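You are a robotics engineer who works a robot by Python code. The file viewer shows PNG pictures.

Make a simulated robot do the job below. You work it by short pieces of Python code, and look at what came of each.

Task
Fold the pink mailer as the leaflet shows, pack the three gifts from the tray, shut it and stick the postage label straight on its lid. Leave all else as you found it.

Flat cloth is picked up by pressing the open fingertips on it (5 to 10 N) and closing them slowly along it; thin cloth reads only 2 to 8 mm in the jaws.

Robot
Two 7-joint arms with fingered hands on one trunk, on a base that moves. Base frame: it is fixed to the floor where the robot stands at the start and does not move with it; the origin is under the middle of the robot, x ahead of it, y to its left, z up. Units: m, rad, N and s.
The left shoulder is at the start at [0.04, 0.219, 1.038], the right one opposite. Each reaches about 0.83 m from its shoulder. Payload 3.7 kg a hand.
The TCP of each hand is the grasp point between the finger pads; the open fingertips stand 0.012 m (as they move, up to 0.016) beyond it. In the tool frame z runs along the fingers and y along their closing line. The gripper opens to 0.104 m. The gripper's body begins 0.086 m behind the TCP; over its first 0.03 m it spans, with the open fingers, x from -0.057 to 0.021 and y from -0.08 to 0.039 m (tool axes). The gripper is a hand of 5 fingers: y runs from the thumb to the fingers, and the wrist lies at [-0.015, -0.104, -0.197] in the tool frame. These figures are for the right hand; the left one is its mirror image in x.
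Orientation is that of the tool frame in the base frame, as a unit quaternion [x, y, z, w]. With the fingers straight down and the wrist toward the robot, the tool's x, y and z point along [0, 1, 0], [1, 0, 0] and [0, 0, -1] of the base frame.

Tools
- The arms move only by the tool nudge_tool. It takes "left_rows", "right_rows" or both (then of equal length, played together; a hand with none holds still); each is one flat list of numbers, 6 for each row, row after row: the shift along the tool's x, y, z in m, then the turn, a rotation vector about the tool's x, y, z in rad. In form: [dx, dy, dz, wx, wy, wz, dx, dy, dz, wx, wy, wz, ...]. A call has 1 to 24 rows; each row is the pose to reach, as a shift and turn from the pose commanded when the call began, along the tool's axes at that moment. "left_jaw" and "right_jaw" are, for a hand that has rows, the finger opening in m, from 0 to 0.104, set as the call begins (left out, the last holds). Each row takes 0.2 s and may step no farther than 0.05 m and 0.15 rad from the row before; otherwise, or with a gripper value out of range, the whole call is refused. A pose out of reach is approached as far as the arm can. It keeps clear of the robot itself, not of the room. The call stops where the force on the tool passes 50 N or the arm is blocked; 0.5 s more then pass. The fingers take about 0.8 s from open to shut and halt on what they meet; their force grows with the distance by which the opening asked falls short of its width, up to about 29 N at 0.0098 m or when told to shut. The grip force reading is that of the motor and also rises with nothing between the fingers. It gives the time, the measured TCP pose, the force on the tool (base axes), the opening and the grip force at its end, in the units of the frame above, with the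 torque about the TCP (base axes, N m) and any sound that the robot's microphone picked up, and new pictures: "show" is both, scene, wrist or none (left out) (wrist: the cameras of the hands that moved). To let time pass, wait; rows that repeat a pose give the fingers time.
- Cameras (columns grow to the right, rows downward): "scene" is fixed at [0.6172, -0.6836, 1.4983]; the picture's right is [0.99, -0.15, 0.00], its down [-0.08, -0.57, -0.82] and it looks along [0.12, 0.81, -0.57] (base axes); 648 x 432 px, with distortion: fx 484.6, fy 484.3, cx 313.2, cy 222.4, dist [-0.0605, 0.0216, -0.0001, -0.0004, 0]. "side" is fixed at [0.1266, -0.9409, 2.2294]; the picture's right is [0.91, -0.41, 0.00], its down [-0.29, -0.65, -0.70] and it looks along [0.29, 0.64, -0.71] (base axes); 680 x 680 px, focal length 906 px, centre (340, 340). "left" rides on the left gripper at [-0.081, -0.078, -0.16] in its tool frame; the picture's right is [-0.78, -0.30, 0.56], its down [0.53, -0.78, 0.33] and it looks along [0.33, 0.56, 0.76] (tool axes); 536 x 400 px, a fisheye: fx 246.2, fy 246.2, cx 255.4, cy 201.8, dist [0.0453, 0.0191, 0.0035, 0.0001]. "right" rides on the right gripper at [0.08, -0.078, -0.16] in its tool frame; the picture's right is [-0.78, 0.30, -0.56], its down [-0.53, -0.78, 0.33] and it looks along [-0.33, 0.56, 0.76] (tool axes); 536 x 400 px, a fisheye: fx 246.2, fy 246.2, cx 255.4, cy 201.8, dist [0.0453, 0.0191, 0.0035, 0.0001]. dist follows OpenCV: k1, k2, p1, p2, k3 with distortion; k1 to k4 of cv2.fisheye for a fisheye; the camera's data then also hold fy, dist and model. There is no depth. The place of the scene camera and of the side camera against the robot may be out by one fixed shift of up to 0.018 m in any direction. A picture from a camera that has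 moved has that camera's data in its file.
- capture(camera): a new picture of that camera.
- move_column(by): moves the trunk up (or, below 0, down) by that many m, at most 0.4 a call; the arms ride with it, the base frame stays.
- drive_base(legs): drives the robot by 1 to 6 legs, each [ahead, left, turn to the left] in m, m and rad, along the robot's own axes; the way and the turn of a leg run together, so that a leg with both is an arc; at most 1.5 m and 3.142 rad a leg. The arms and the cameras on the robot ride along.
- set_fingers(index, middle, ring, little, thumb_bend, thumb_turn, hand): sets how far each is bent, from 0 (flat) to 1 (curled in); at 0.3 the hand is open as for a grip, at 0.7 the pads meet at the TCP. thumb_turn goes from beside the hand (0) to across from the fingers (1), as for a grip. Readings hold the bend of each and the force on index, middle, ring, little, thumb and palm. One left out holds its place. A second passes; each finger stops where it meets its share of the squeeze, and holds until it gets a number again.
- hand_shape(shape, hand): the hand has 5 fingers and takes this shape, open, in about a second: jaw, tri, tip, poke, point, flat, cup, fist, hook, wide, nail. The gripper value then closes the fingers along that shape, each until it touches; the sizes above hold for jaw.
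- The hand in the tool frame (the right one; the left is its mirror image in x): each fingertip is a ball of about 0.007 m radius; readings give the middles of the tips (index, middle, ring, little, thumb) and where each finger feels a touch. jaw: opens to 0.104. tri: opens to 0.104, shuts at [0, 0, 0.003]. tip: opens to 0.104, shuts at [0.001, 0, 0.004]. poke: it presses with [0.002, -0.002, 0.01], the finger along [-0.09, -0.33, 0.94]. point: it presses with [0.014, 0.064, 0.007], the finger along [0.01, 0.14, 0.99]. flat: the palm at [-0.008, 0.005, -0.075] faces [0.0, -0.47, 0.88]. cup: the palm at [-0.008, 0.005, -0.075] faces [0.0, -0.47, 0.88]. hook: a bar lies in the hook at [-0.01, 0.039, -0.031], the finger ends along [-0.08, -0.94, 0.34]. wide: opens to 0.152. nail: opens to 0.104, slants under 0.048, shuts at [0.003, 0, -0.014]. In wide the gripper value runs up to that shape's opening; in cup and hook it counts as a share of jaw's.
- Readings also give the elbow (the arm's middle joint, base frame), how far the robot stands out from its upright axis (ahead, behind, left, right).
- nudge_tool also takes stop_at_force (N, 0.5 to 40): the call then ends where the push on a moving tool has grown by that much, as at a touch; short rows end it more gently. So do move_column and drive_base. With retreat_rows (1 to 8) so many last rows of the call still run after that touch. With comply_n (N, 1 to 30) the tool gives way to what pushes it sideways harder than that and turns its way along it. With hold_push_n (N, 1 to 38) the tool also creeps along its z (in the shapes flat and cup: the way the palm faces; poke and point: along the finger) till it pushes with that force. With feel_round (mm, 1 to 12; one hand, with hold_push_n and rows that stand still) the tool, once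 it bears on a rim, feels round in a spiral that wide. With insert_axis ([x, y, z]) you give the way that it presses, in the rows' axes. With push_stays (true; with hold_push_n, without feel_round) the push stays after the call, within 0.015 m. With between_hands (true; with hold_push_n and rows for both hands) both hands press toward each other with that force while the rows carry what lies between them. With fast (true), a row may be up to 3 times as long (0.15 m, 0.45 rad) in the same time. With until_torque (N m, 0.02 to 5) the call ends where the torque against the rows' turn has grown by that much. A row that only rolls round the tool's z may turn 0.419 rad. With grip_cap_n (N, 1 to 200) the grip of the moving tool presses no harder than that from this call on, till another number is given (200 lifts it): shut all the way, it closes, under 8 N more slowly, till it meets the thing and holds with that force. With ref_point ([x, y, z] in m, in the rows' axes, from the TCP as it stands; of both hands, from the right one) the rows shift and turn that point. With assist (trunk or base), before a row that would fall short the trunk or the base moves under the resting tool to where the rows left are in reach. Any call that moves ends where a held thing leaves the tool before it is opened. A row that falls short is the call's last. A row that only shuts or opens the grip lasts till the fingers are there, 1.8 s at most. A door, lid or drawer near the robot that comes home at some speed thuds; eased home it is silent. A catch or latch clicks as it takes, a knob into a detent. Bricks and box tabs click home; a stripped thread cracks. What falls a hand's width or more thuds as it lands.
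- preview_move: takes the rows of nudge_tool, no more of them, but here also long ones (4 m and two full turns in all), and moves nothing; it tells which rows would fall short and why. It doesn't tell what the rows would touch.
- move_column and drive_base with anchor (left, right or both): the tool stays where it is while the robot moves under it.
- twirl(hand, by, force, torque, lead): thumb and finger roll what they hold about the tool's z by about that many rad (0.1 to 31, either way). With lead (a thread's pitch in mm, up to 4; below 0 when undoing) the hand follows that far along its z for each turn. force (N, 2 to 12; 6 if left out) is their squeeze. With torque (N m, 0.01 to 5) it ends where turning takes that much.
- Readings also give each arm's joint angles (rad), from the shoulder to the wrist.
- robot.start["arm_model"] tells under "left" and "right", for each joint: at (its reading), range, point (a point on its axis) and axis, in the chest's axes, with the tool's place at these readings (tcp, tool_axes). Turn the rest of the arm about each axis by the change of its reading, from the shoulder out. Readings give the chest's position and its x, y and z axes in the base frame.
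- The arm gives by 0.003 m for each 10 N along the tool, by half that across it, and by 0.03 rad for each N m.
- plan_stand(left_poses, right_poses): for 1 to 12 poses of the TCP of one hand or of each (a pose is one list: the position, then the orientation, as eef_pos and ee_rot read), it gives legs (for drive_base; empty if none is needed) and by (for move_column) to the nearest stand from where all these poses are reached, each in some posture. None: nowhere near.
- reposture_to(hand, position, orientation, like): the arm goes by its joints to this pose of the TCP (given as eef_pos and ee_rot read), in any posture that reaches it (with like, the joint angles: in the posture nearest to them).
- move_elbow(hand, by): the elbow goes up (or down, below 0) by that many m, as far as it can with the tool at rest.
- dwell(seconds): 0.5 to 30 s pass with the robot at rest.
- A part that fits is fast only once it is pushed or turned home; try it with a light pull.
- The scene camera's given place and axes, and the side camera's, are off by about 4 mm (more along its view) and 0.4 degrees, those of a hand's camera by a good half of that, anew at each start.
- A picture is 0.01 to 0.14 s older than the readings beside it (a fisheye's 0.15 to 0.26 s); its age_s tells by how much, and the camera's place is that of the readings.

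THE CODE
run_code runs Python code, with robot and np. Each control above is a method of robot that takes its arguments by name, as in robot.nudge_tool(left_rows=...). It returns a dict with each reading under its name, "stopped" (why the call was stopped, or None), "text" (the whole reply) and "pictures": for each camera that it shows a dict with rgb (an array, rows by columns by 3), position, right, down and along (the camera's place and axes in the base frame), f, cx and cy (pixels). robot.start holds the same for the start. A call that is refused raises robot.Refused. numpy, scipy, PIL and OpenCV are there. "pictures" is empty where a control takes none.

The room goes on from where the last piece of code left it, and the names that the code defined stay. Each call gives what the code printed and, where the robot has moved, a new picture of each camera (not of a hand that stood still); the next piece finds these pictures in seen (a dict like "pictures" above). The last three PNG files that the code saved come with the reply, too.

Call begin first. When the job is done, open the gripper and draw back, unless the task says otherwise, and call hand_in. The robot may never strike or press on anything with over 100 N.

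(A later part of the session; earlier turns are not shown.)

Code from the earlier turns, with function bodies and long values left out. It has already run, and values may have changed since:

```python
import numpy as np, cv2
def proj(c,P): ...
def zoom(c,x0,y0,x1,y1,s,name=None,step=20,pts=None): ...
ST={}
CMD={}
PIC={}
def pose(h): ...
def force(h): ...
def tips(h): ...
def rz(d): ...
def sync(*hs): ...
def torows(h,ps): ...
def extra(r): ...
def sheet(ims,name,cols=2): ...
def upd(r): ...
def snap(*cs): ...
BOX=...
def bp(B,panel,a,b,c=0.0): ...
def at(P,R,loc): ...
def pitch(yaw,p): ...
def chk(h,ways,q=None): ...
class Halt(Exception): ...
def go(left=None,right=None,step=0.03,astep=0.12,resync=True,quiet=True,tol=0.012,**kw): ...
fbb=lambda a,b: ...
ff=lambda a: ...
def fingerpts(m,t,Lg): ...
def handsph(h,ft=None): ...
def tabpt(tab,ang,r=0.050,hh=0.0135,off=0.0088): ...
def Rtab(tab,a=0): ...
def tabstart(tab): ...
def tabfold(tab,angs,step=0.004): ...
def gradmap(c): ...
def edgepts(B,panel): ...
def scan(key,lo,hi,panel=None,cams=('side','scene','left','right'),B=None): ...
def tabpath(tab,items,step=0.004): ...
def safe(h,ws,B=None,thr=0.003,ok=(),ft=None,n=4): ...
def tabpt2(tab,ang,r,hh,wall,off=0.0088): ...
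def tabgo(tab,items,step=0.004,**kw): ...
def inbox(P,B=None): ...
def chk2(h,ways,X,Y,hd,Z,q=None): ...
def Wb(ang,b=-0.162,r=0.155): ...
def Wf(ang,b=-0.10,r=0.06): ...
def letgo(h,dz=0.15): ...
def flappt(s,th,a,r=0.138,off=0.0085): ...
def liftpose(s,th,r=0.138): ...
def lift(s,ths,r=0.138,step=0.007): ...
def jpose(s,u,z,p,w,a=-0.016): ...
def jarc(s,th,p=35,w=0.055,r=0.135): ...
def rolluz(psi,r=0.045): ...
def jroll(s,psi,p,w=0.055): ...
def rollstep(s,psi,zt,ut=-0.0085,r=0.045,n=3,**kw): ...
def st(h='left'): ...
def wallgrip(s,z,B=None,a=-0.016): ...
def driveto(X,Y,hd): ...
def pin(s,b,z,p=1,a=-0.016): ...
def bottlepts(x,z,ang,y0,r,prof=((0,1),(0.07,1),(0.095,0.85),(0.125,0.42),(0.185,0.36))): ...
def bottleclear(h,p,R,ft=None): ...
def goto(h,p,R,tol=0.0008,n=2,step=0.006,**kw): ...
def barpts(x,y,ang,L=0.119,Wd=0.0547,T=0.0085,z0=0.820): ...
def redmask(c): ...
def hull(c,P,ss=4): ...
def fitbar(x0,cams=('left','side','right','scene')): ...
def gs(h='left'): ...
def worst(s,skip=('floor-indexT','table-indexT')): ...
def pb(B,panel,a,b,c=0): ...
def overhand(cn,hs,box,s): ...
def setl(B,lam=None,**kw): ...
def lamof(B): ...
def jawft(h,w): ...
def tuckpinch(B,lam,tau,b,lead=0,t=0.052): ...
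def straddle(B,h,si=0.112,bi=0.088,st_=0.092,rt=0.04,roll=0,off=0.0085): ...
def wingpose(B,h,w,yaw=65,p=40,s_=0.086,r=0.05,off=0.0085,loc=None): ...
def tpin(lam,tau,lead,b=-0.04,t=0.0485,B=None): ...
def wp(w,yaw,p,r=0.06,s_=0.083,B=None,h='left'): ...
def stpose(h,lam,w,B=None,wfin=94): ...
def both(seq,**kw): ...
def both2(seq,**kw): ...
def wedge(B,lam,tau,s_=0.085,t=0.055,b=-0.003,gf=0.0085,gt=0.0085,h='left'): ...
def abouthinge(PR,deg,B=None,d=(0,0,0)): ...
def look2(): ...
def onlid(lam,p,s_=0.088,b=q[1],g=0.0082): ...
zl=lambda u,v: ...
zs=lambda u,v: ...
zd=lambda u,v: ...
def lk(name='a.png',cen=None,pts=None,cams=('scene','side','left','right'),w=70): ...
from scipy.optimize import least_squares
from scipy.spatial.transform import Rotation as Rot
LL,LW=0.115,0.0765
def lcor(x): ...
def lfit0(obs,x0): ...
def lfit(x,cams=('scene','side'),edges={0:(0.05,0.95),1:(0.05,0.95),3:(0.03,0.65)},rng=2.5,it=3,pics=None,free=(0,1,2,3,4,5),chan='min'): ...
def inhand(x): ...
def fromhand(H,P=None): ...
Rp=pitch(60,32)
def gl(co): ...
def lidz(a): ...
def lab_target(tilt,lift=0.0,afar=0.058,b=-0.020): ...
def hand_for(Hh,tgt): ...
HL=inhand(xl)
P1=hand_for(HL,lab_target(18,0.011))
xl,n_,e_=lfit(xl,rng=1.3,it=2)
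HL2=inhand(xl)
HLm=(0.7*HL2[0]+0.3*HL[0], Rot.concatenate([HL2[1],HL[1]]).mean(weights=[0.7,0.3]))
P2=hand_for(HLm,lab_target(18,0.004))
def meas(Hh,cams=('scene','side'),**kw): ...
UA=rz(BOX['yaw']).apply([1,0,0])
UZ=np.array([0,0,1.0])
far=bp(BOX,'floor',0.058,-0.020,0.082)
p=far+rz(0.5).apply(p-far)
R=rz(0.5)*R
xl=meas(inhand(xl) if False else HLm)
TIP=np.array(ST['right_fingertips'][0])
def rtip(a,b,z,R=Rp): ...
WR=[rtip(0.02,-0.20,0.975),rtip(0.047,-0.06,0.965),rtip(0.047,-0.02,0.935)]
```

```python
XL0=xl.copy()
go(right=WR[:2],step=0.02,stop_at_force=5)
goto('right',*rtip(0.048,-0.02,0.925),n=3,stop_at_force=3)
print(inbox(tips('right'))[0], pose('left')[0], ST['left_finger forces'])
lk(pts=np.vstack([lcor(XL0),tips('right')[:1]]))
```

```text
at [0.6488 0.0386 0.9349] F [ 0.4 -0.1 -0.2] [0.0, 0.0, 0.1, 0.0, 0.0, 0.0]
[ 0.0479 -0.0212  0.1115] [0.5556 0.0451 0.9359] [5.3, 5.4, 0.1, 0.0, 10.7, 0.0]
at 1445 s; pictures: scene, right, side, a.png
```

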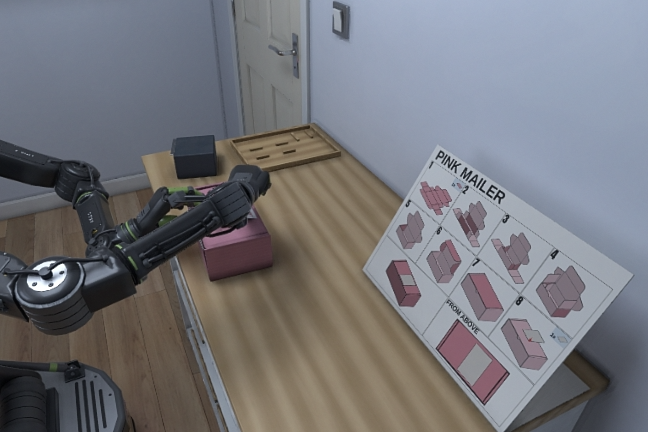

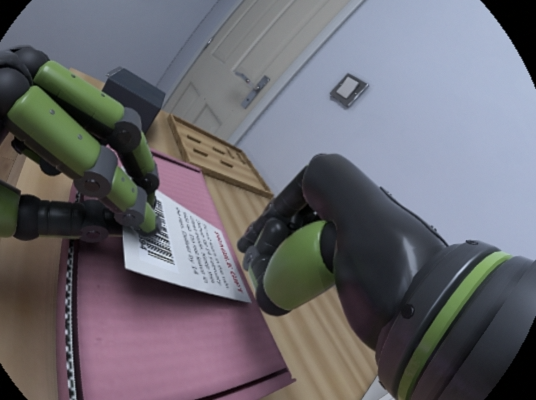

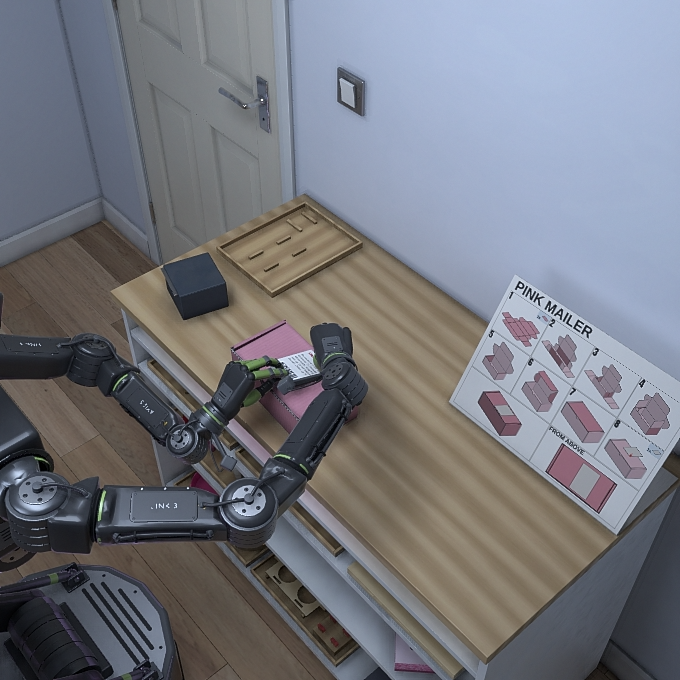

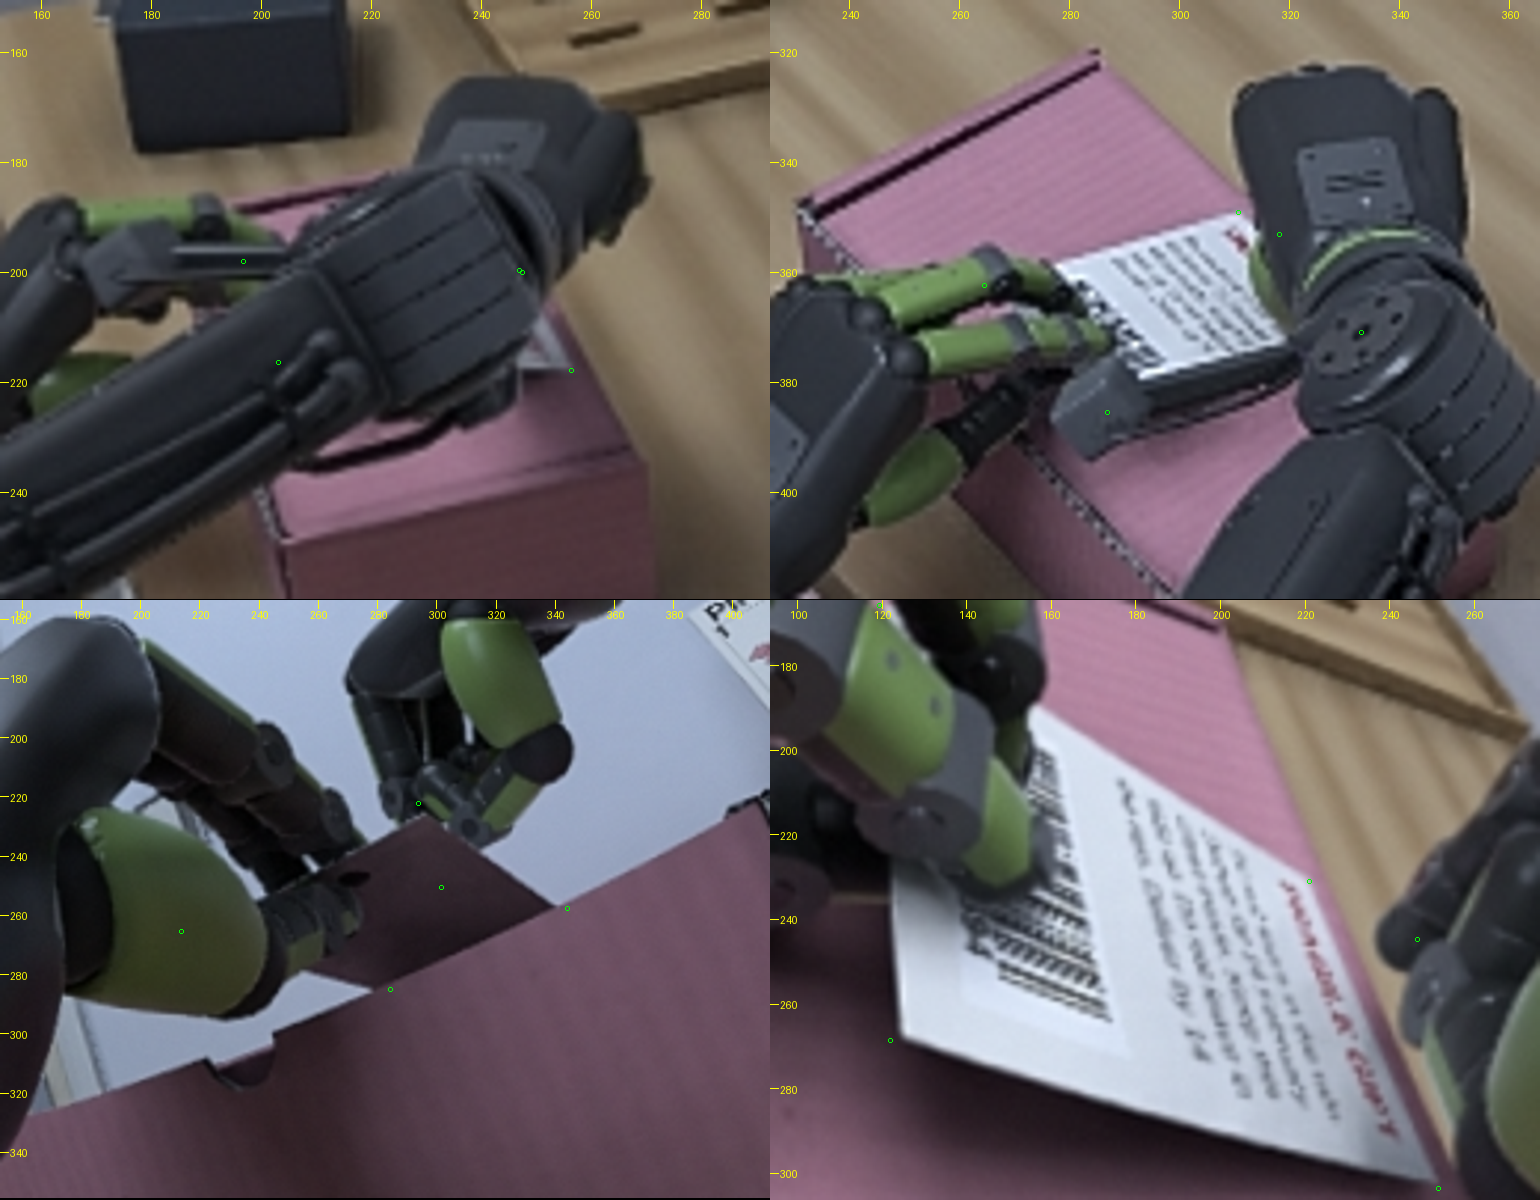

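```python
go(right=[rtip(0.0475,-0.02,0.913)],step=0.003,stop_at_force=2)
print(inbox(tips('right'))[0],force('right'),ST['right_finger forces'])
r=go(right=[rtip(0.0475,-0.02,0.901)],step=0.001,stop_at_force=1.5)
print(r['stopped']); upd(robot.dwell(seconds=0.5))
print(inbox(tips('right'))[0],force('right'),ST['right_finger forces'],'| left',force('left'),ST['left_finger forces'])
snap('right','left'); zoom(PIC['right'],40,130,330,400,4,name='a.png',pts=np.vstack([lcor(XL0),tips('right')[:1]]))
```

```text
[ 0.0475 -0.0215  0.0992] [0.1527 0.1634 0.2   ] [0.0, 0.1, 0.0, 0.0, 0.0, 0.0]
NOTE: stopped in row 7 (right hand): the force on the tool changed by as much as was asked; the commanded pose now lies on the row's line, as far along as the tool got
stopped in row 7 (right hand): the force on the tool changed by as much as was asked; the commanded pose now lies on the row's line, as far along as the tool got
[ 0.048  -0.0176  0.0949] [ 0.3622  0.5185 -0.1   ] [0.4, 0.0, 0.0, 0.0, 0.0, 0.0] | left [0.4474 0.8061 0.3   ] [5.1, 5.5, 0.1, 0.0, 10.6, 0.0]
at 1449 s; pictures: scene, right, side, a.png
```

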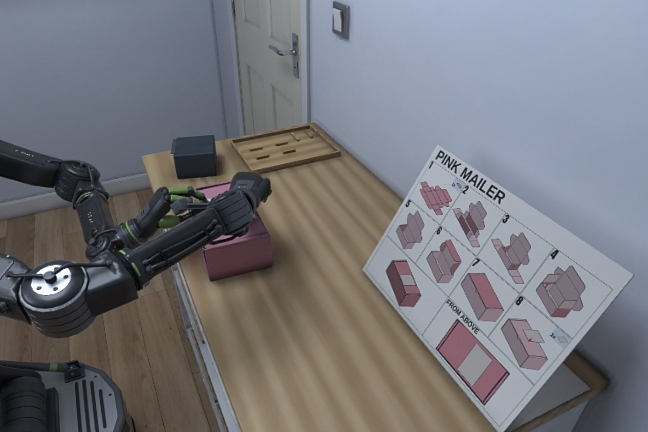

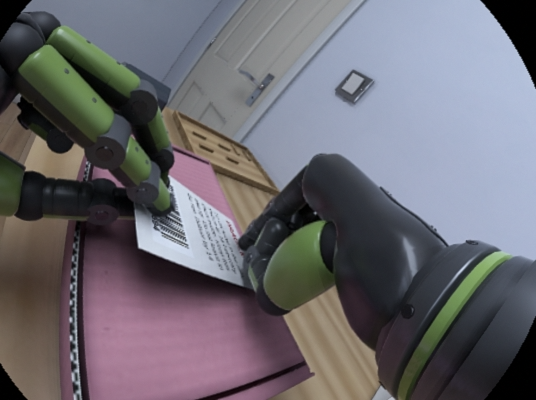

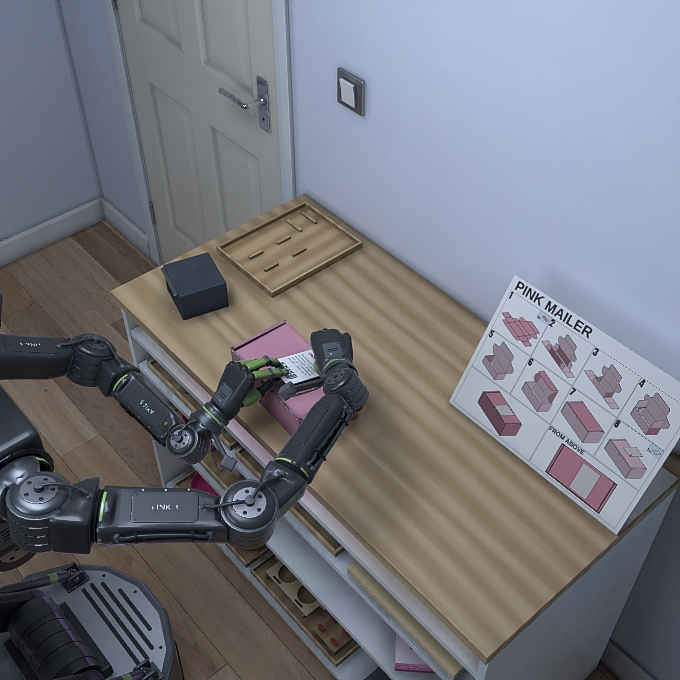

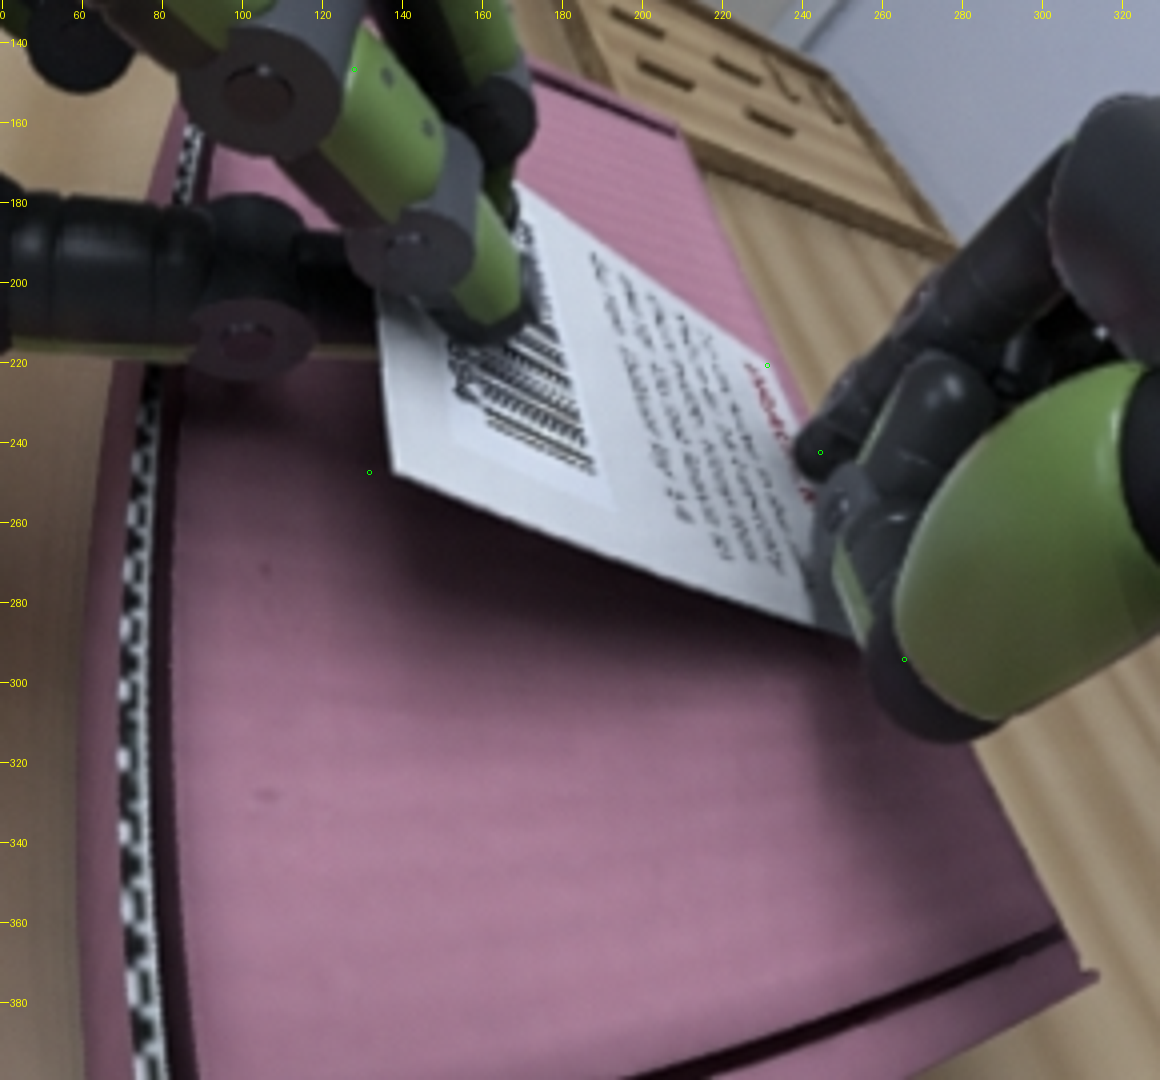

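```python
p,R=CMD['right']; print(p-pose('right')[0])
r=go(right=[(p-0.0025*UZ,R)],step=0.001,resync=False,stop_at_force=3.5)
upd(robot.dwell(seconds=0.5))
print(inbox(tips('right'))[0],force('right'),ST['right_finger forces'],'| left',force('left'),ST['left_finger forces'])
snap(); zoom(PIC['right'],40,130,330,400,4,name='a.png',pts=np.vstack([lcor(XL0),tips('right')[:1]]))
u=proj(PIC['side'],XL0[:3])[0]; zoom(PIC['side'],u[0]-70,u[1]-55,u[0]+70,u[1]+55,7,name='b.png',pts=lcor(XL0));
```

```text
[ 0.      0.0001 -0.0002]
[ 0.0478 -0.0173  0.0929] [0.277  0.2308 2.6   ] [2.6, 0.1, 0.0, 0.0, 0.1, 0.0] | left [ 0.174  -0.4687  0.3   ] [5.2, 5.4, 0.0, 0.1, 10.8, 0.1]
at 1450 s; pictures: scene, side, a.png, b.png
```

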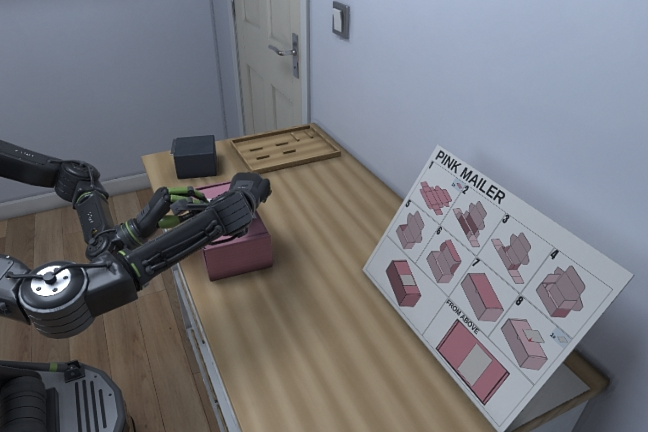

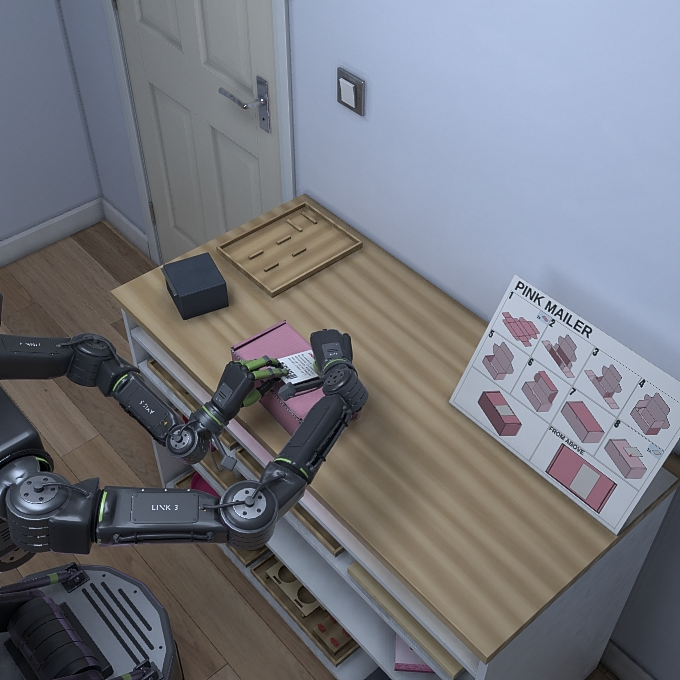

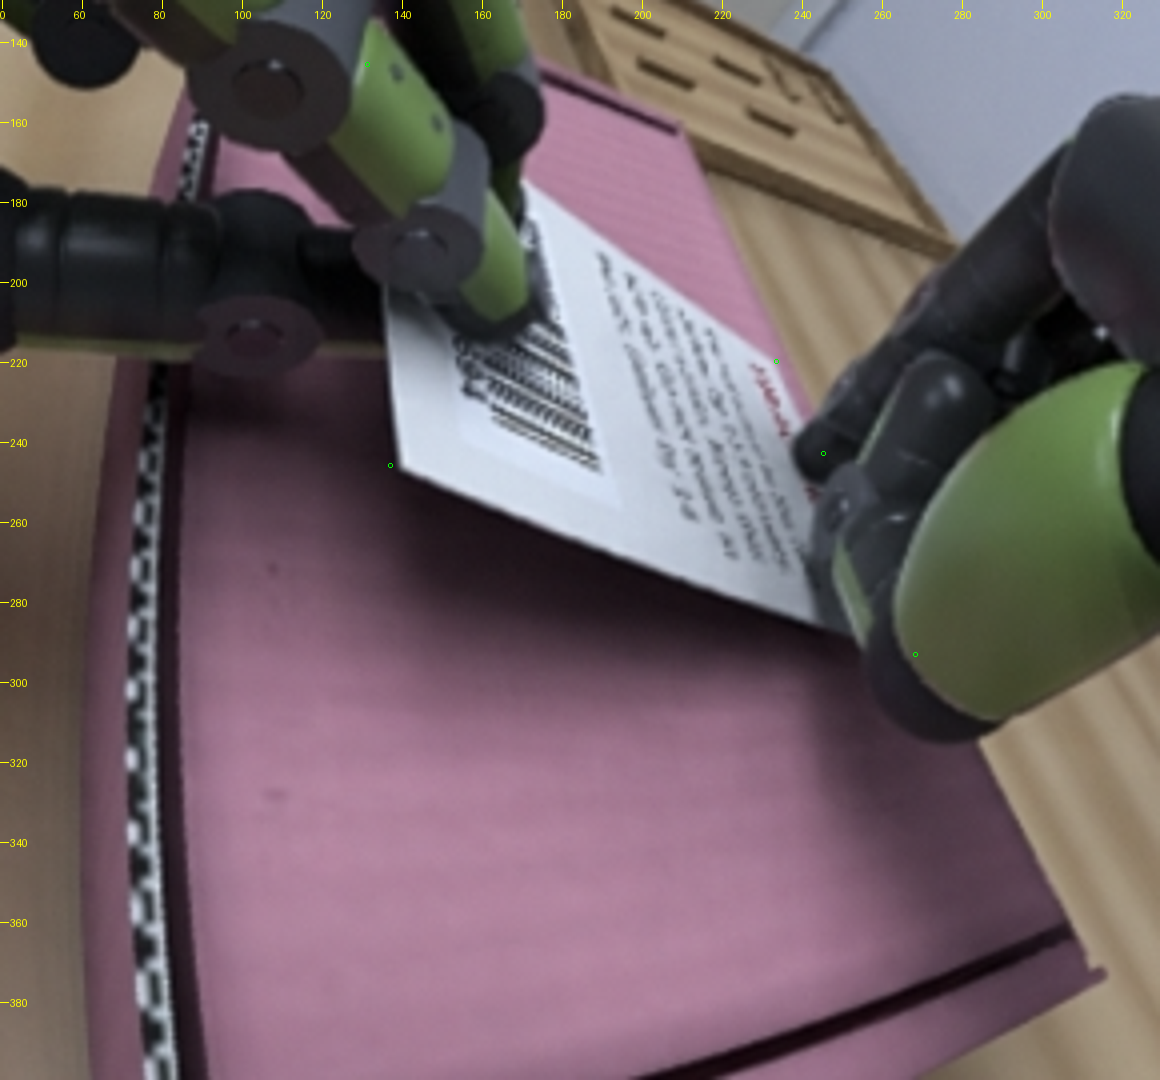

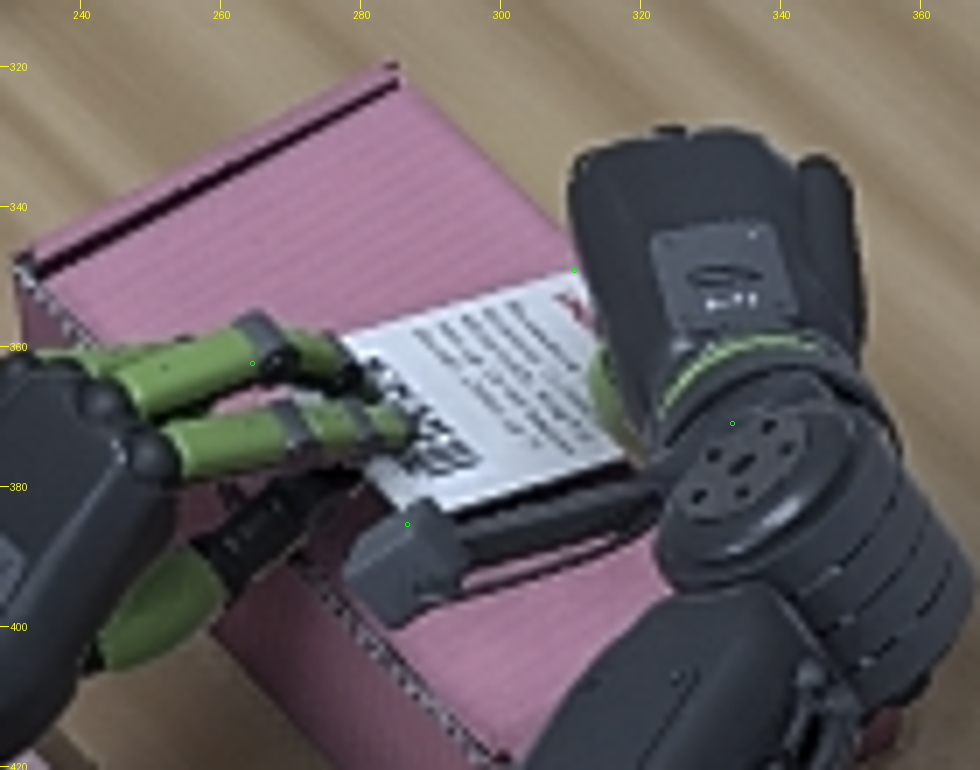

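```python
sync('left'); p,R=CMD['left']
try:
    r=go(left=[(p+0.0015*UZ,R)],step=0.0005,resync=False,left_jaw=0.006)
except Halt as e: print('HALT',e)
upd(robot.dwell(seconds=0.6))
def rep2():
    print('R tip',inbox(tips('right'))[0],force('right'),ST['right_finger forces'],'| left',force('left'),ST['left_finger forces'],ST['left_opening'],'thumb',inbox(tips('left'))[4],'idx',inbox(tips('left'))[0])
    snap(); u=proj(PIC['side'],XL0[:3])[0]
    sheet([zoom(PIC['right'],40,130,330,400,2.7,pts=lcor(XL0)),zoom(PIC['side'],u[0]-70,u[1]-65,u[0]+70,u[1]+65,5.5,pts=lcor(XL0)),zoom(PIC['left'],140,150,430,400,2.7)],'a.png')
rep2()
```

```text
R tip [ 0.0475 -0.0186  0.0929] [1.147  0.7032 4.1   ] [3.5, 0.0, 0.0, 0.0, 0.0, 0.0] | left [-0.2699  0.4971 -0.4   ] [0.0, 0.0, 0.1, 0.0, 0.3, 0.0] 0.0065 thumb [-0.0438 -0.0218  0.1055] idx [-0.0374 -0.0303  0.1257]
at 1453 s; pictures: scene, left, side, a.png
```

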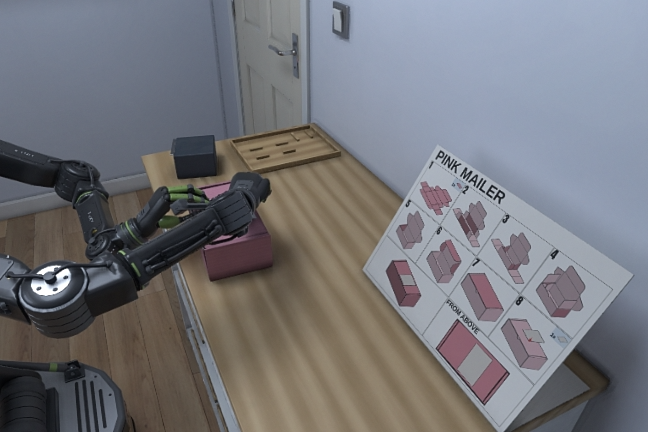

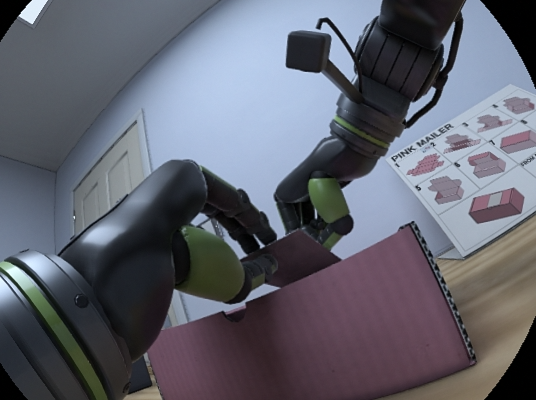

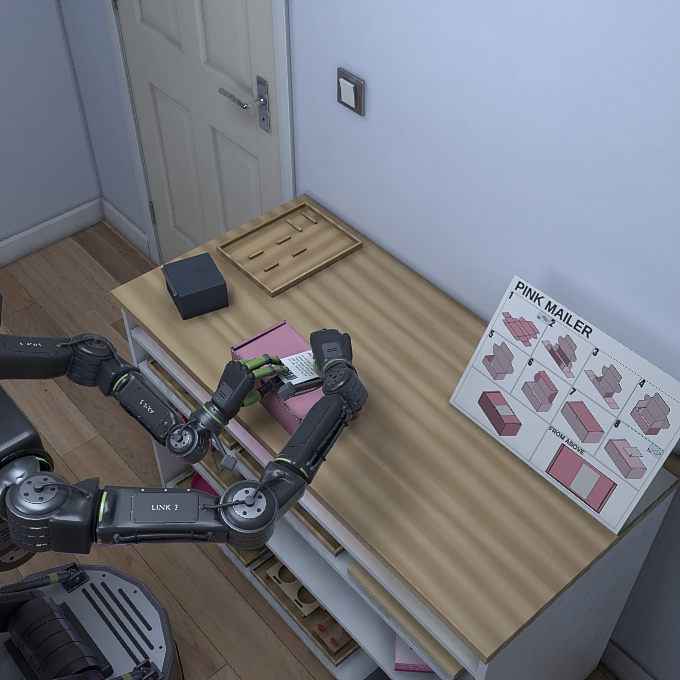

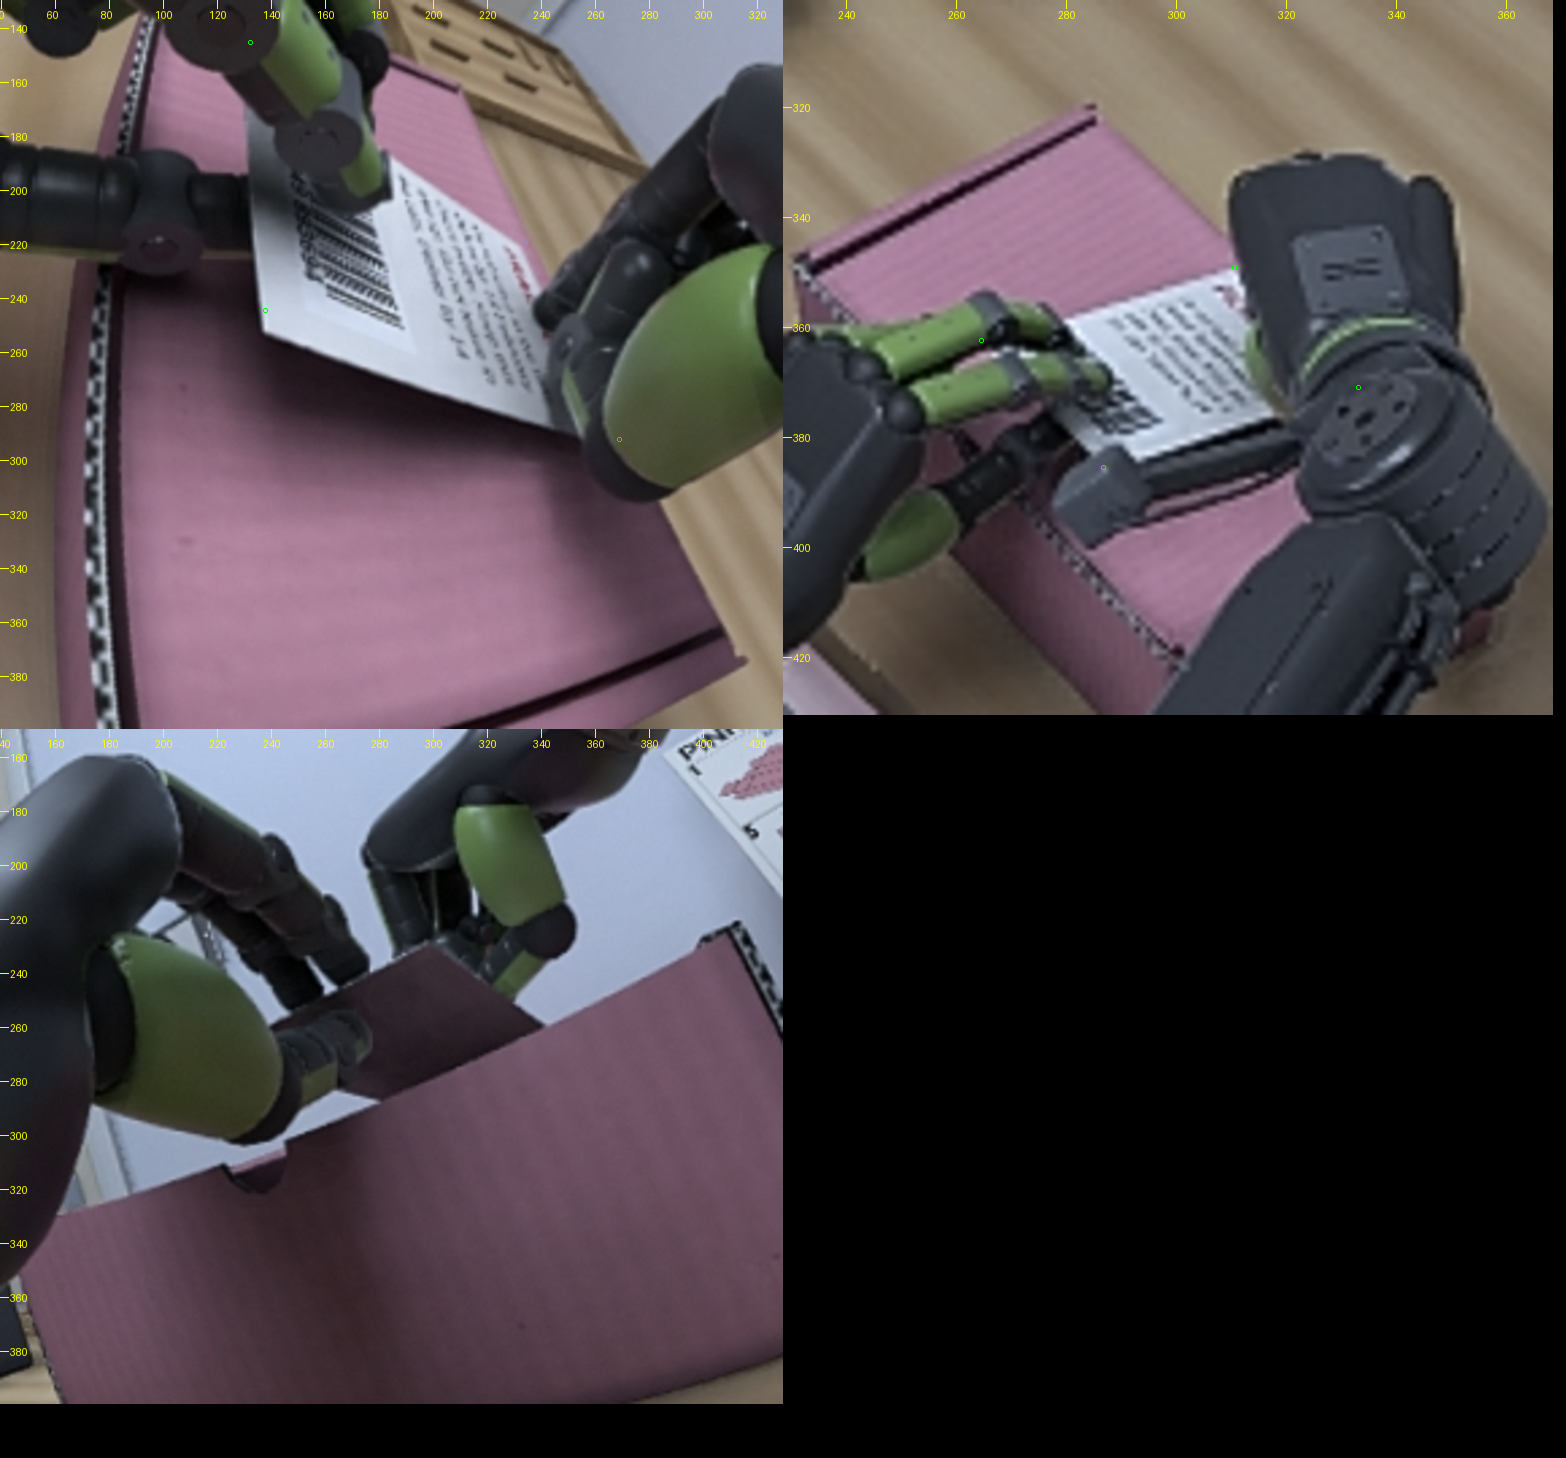

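```python
sync('left'); p,R=CMD['left']
try:
    r=go(left=[(p-0.009*UA-0.003*UZ,R)],step=0.0015,resync=False,stop_at_force=3)
except Halt as e: print('HALT',e)
rep2()
```

```text
R tip [ 0.0485 -0.0185  0.091 ] [0.316  0.0107 2.8   ] [2.4, 0.0, 0.1, 0.0, 0.0, 0.0] | left [ 0.0461  0.5078 -0.2   ] [0.1, 0.0, 0.0, 0.1, 0.3, 0.0] 0.0051 thumb [-0.0517 -0.02    0.1001] idx [-0.0468 -0.0287  0.1203]
at 1454 s; pictures: scene, left, side, a.png
```

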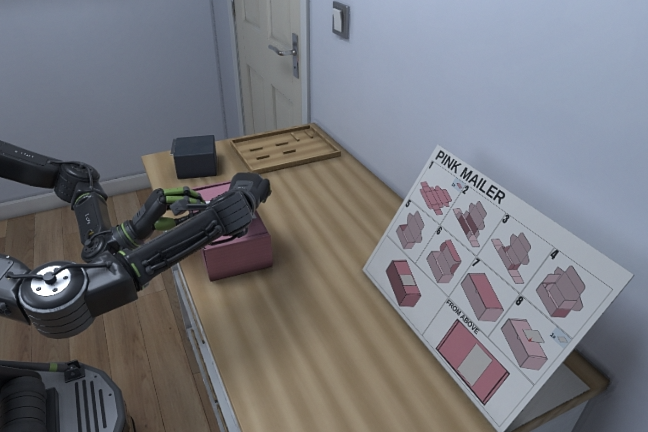

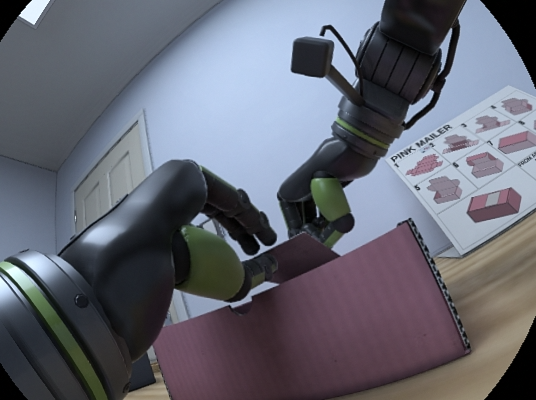

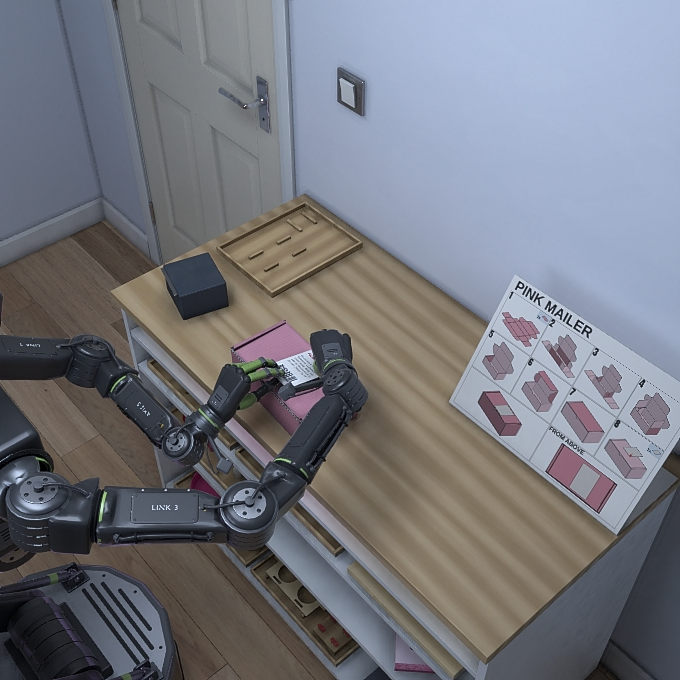

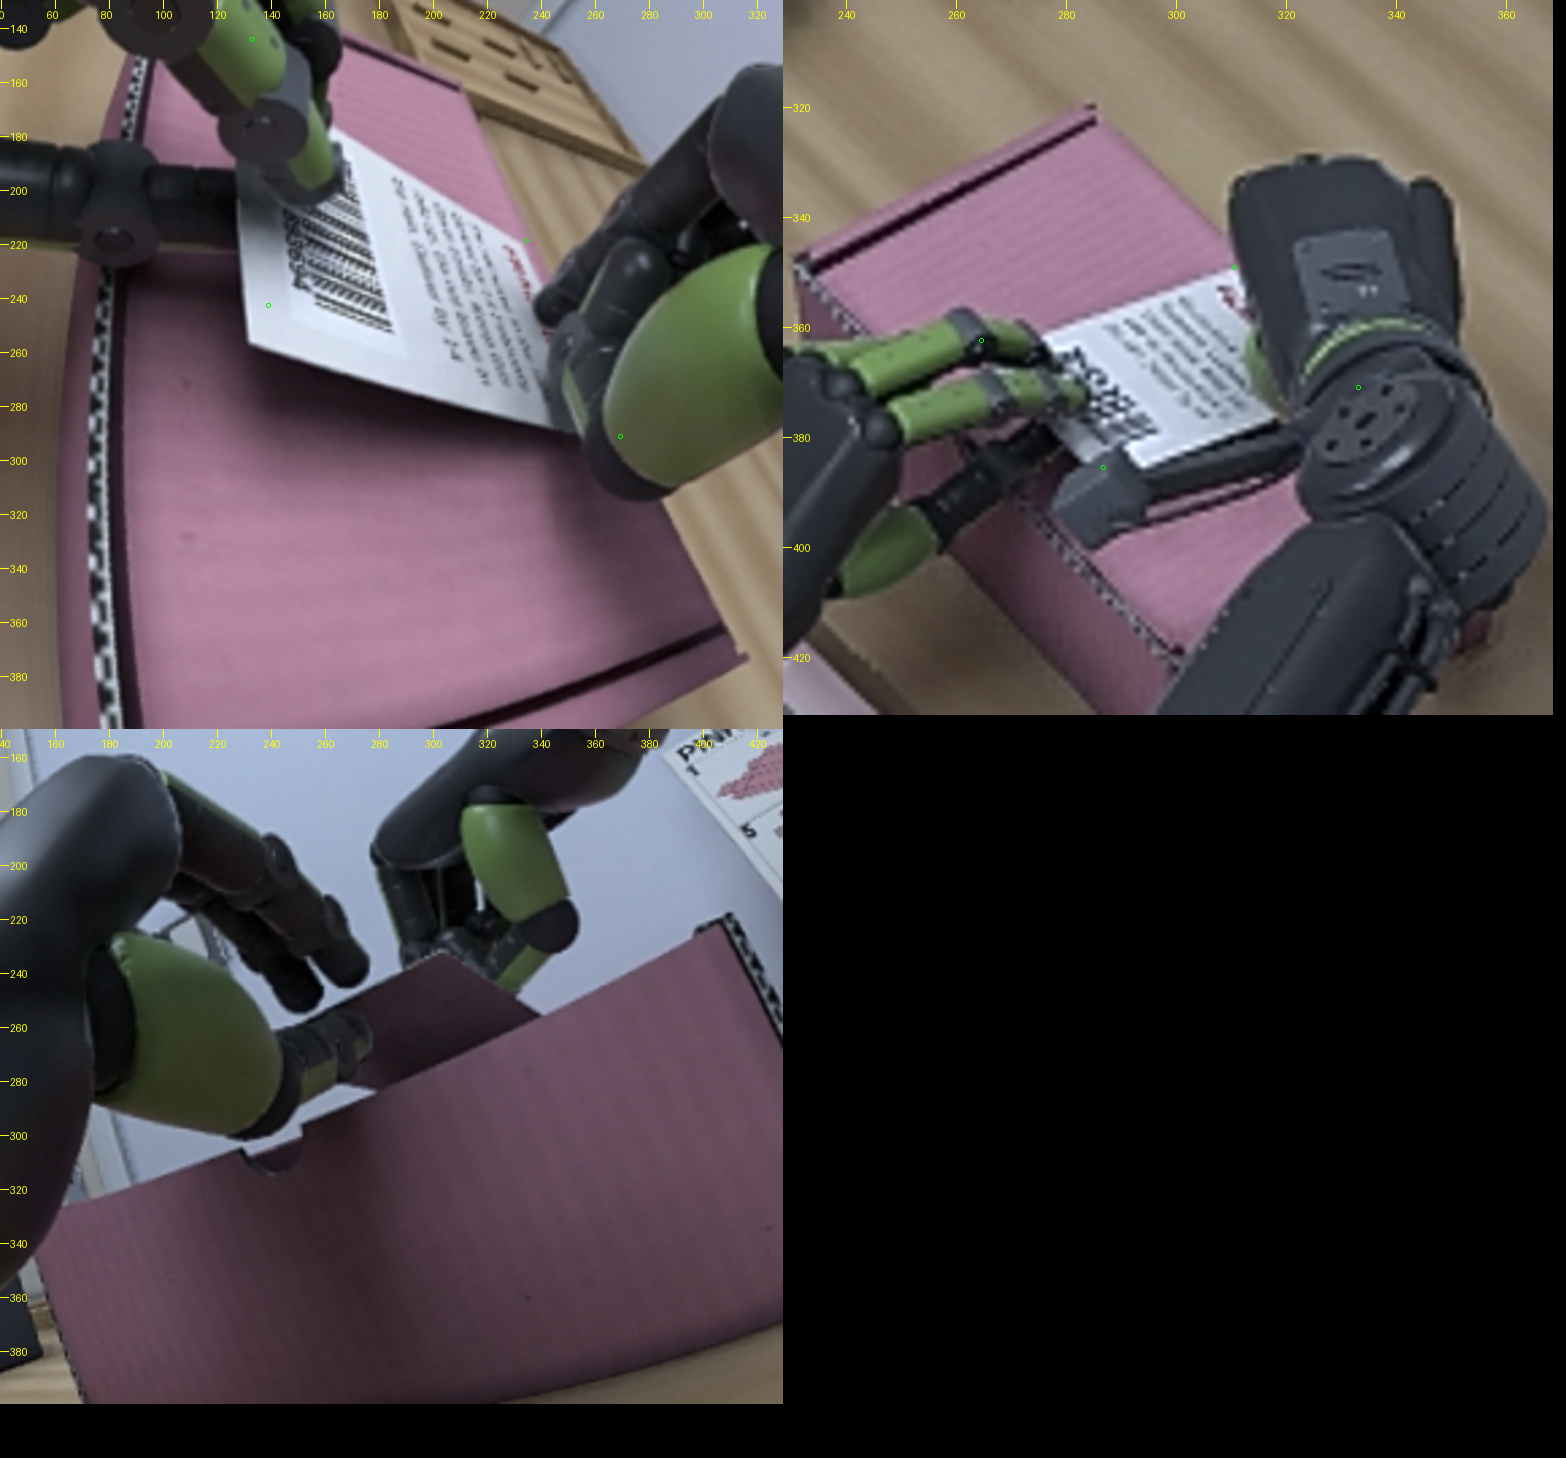

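```python
far0=lcor(XL0)[:2].mean(0)
def lab_from(tilt,yaw,far=far0):
    Rl=Rot.from_euler('ZYX',[yaw,tilt,0],degrees=True); return np.r_[far-Rl.apply([LL/2,0,0]),yaw,tilt,0]
s=least_squares(lambda v: proj(PIC['right'],lcor(lab_from(*v))[2])[0]-np.array([129.7,255.6]),[11,-3.7]); print(s.x,s.fun)
xx,n_,e_=lfit(lab_from(*s.x),cams=('side','right'),edges={3:(0.1,0.6),1:(0.35,0.95),2:(0.05,0.4)},rng=3,free=(0,1,3,4)); print(xx,n_,e_)
print(inbox(lcor(xx)))
```

```text
[11.9366 -3.1047] [ 0. -0.]
[ 0.6005  0.0422  0.9181 -2.7551 13.377   0.    ] 72 0.5697221801187702
[[ 0.0561  0.0172  0.0838]
 [ 0.0571 -0.0593  0.0838]
 [-0.0547 -0.0609  0.1104]
 [-0.0558  0.0156  0.1104]]
at 1454 s; pictures: none, as the robot has not moved
```

```python
sync('left'); p,R=CMD['left']
try:
    r=go(left=[(p-0.007*UA-0.003*UZ,R),(p-0.020*UA-0.002*UZ,R)],step=0.0015,resync=False,stop_at_force=3)
    print(extra(r))
except Halt as e: print('HALT',e)
rep2()
```

```text
left joints allow a turn about the tool's z of: [2.443, -0.524] | stops so far: 2, the hardest at 54 N
R tip [ 0.0482 -0.0195  0.092 ] [-0.3267  0.3054  0.5   ] [0.1, 0.0, 0.0, 0.0, 0.1, 0.0] | left [-0.6925  0.8309 -0.1   ] [0.1, 0.0, 0.0, 0.1, 0.0, 0.1] 0.0071 thumb [-0.0713 -0.0204  0.0989] idx [-0.0674 -0.0278  0.12  ]
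at 1458 s; pictures: scene, left, side, a.png
```

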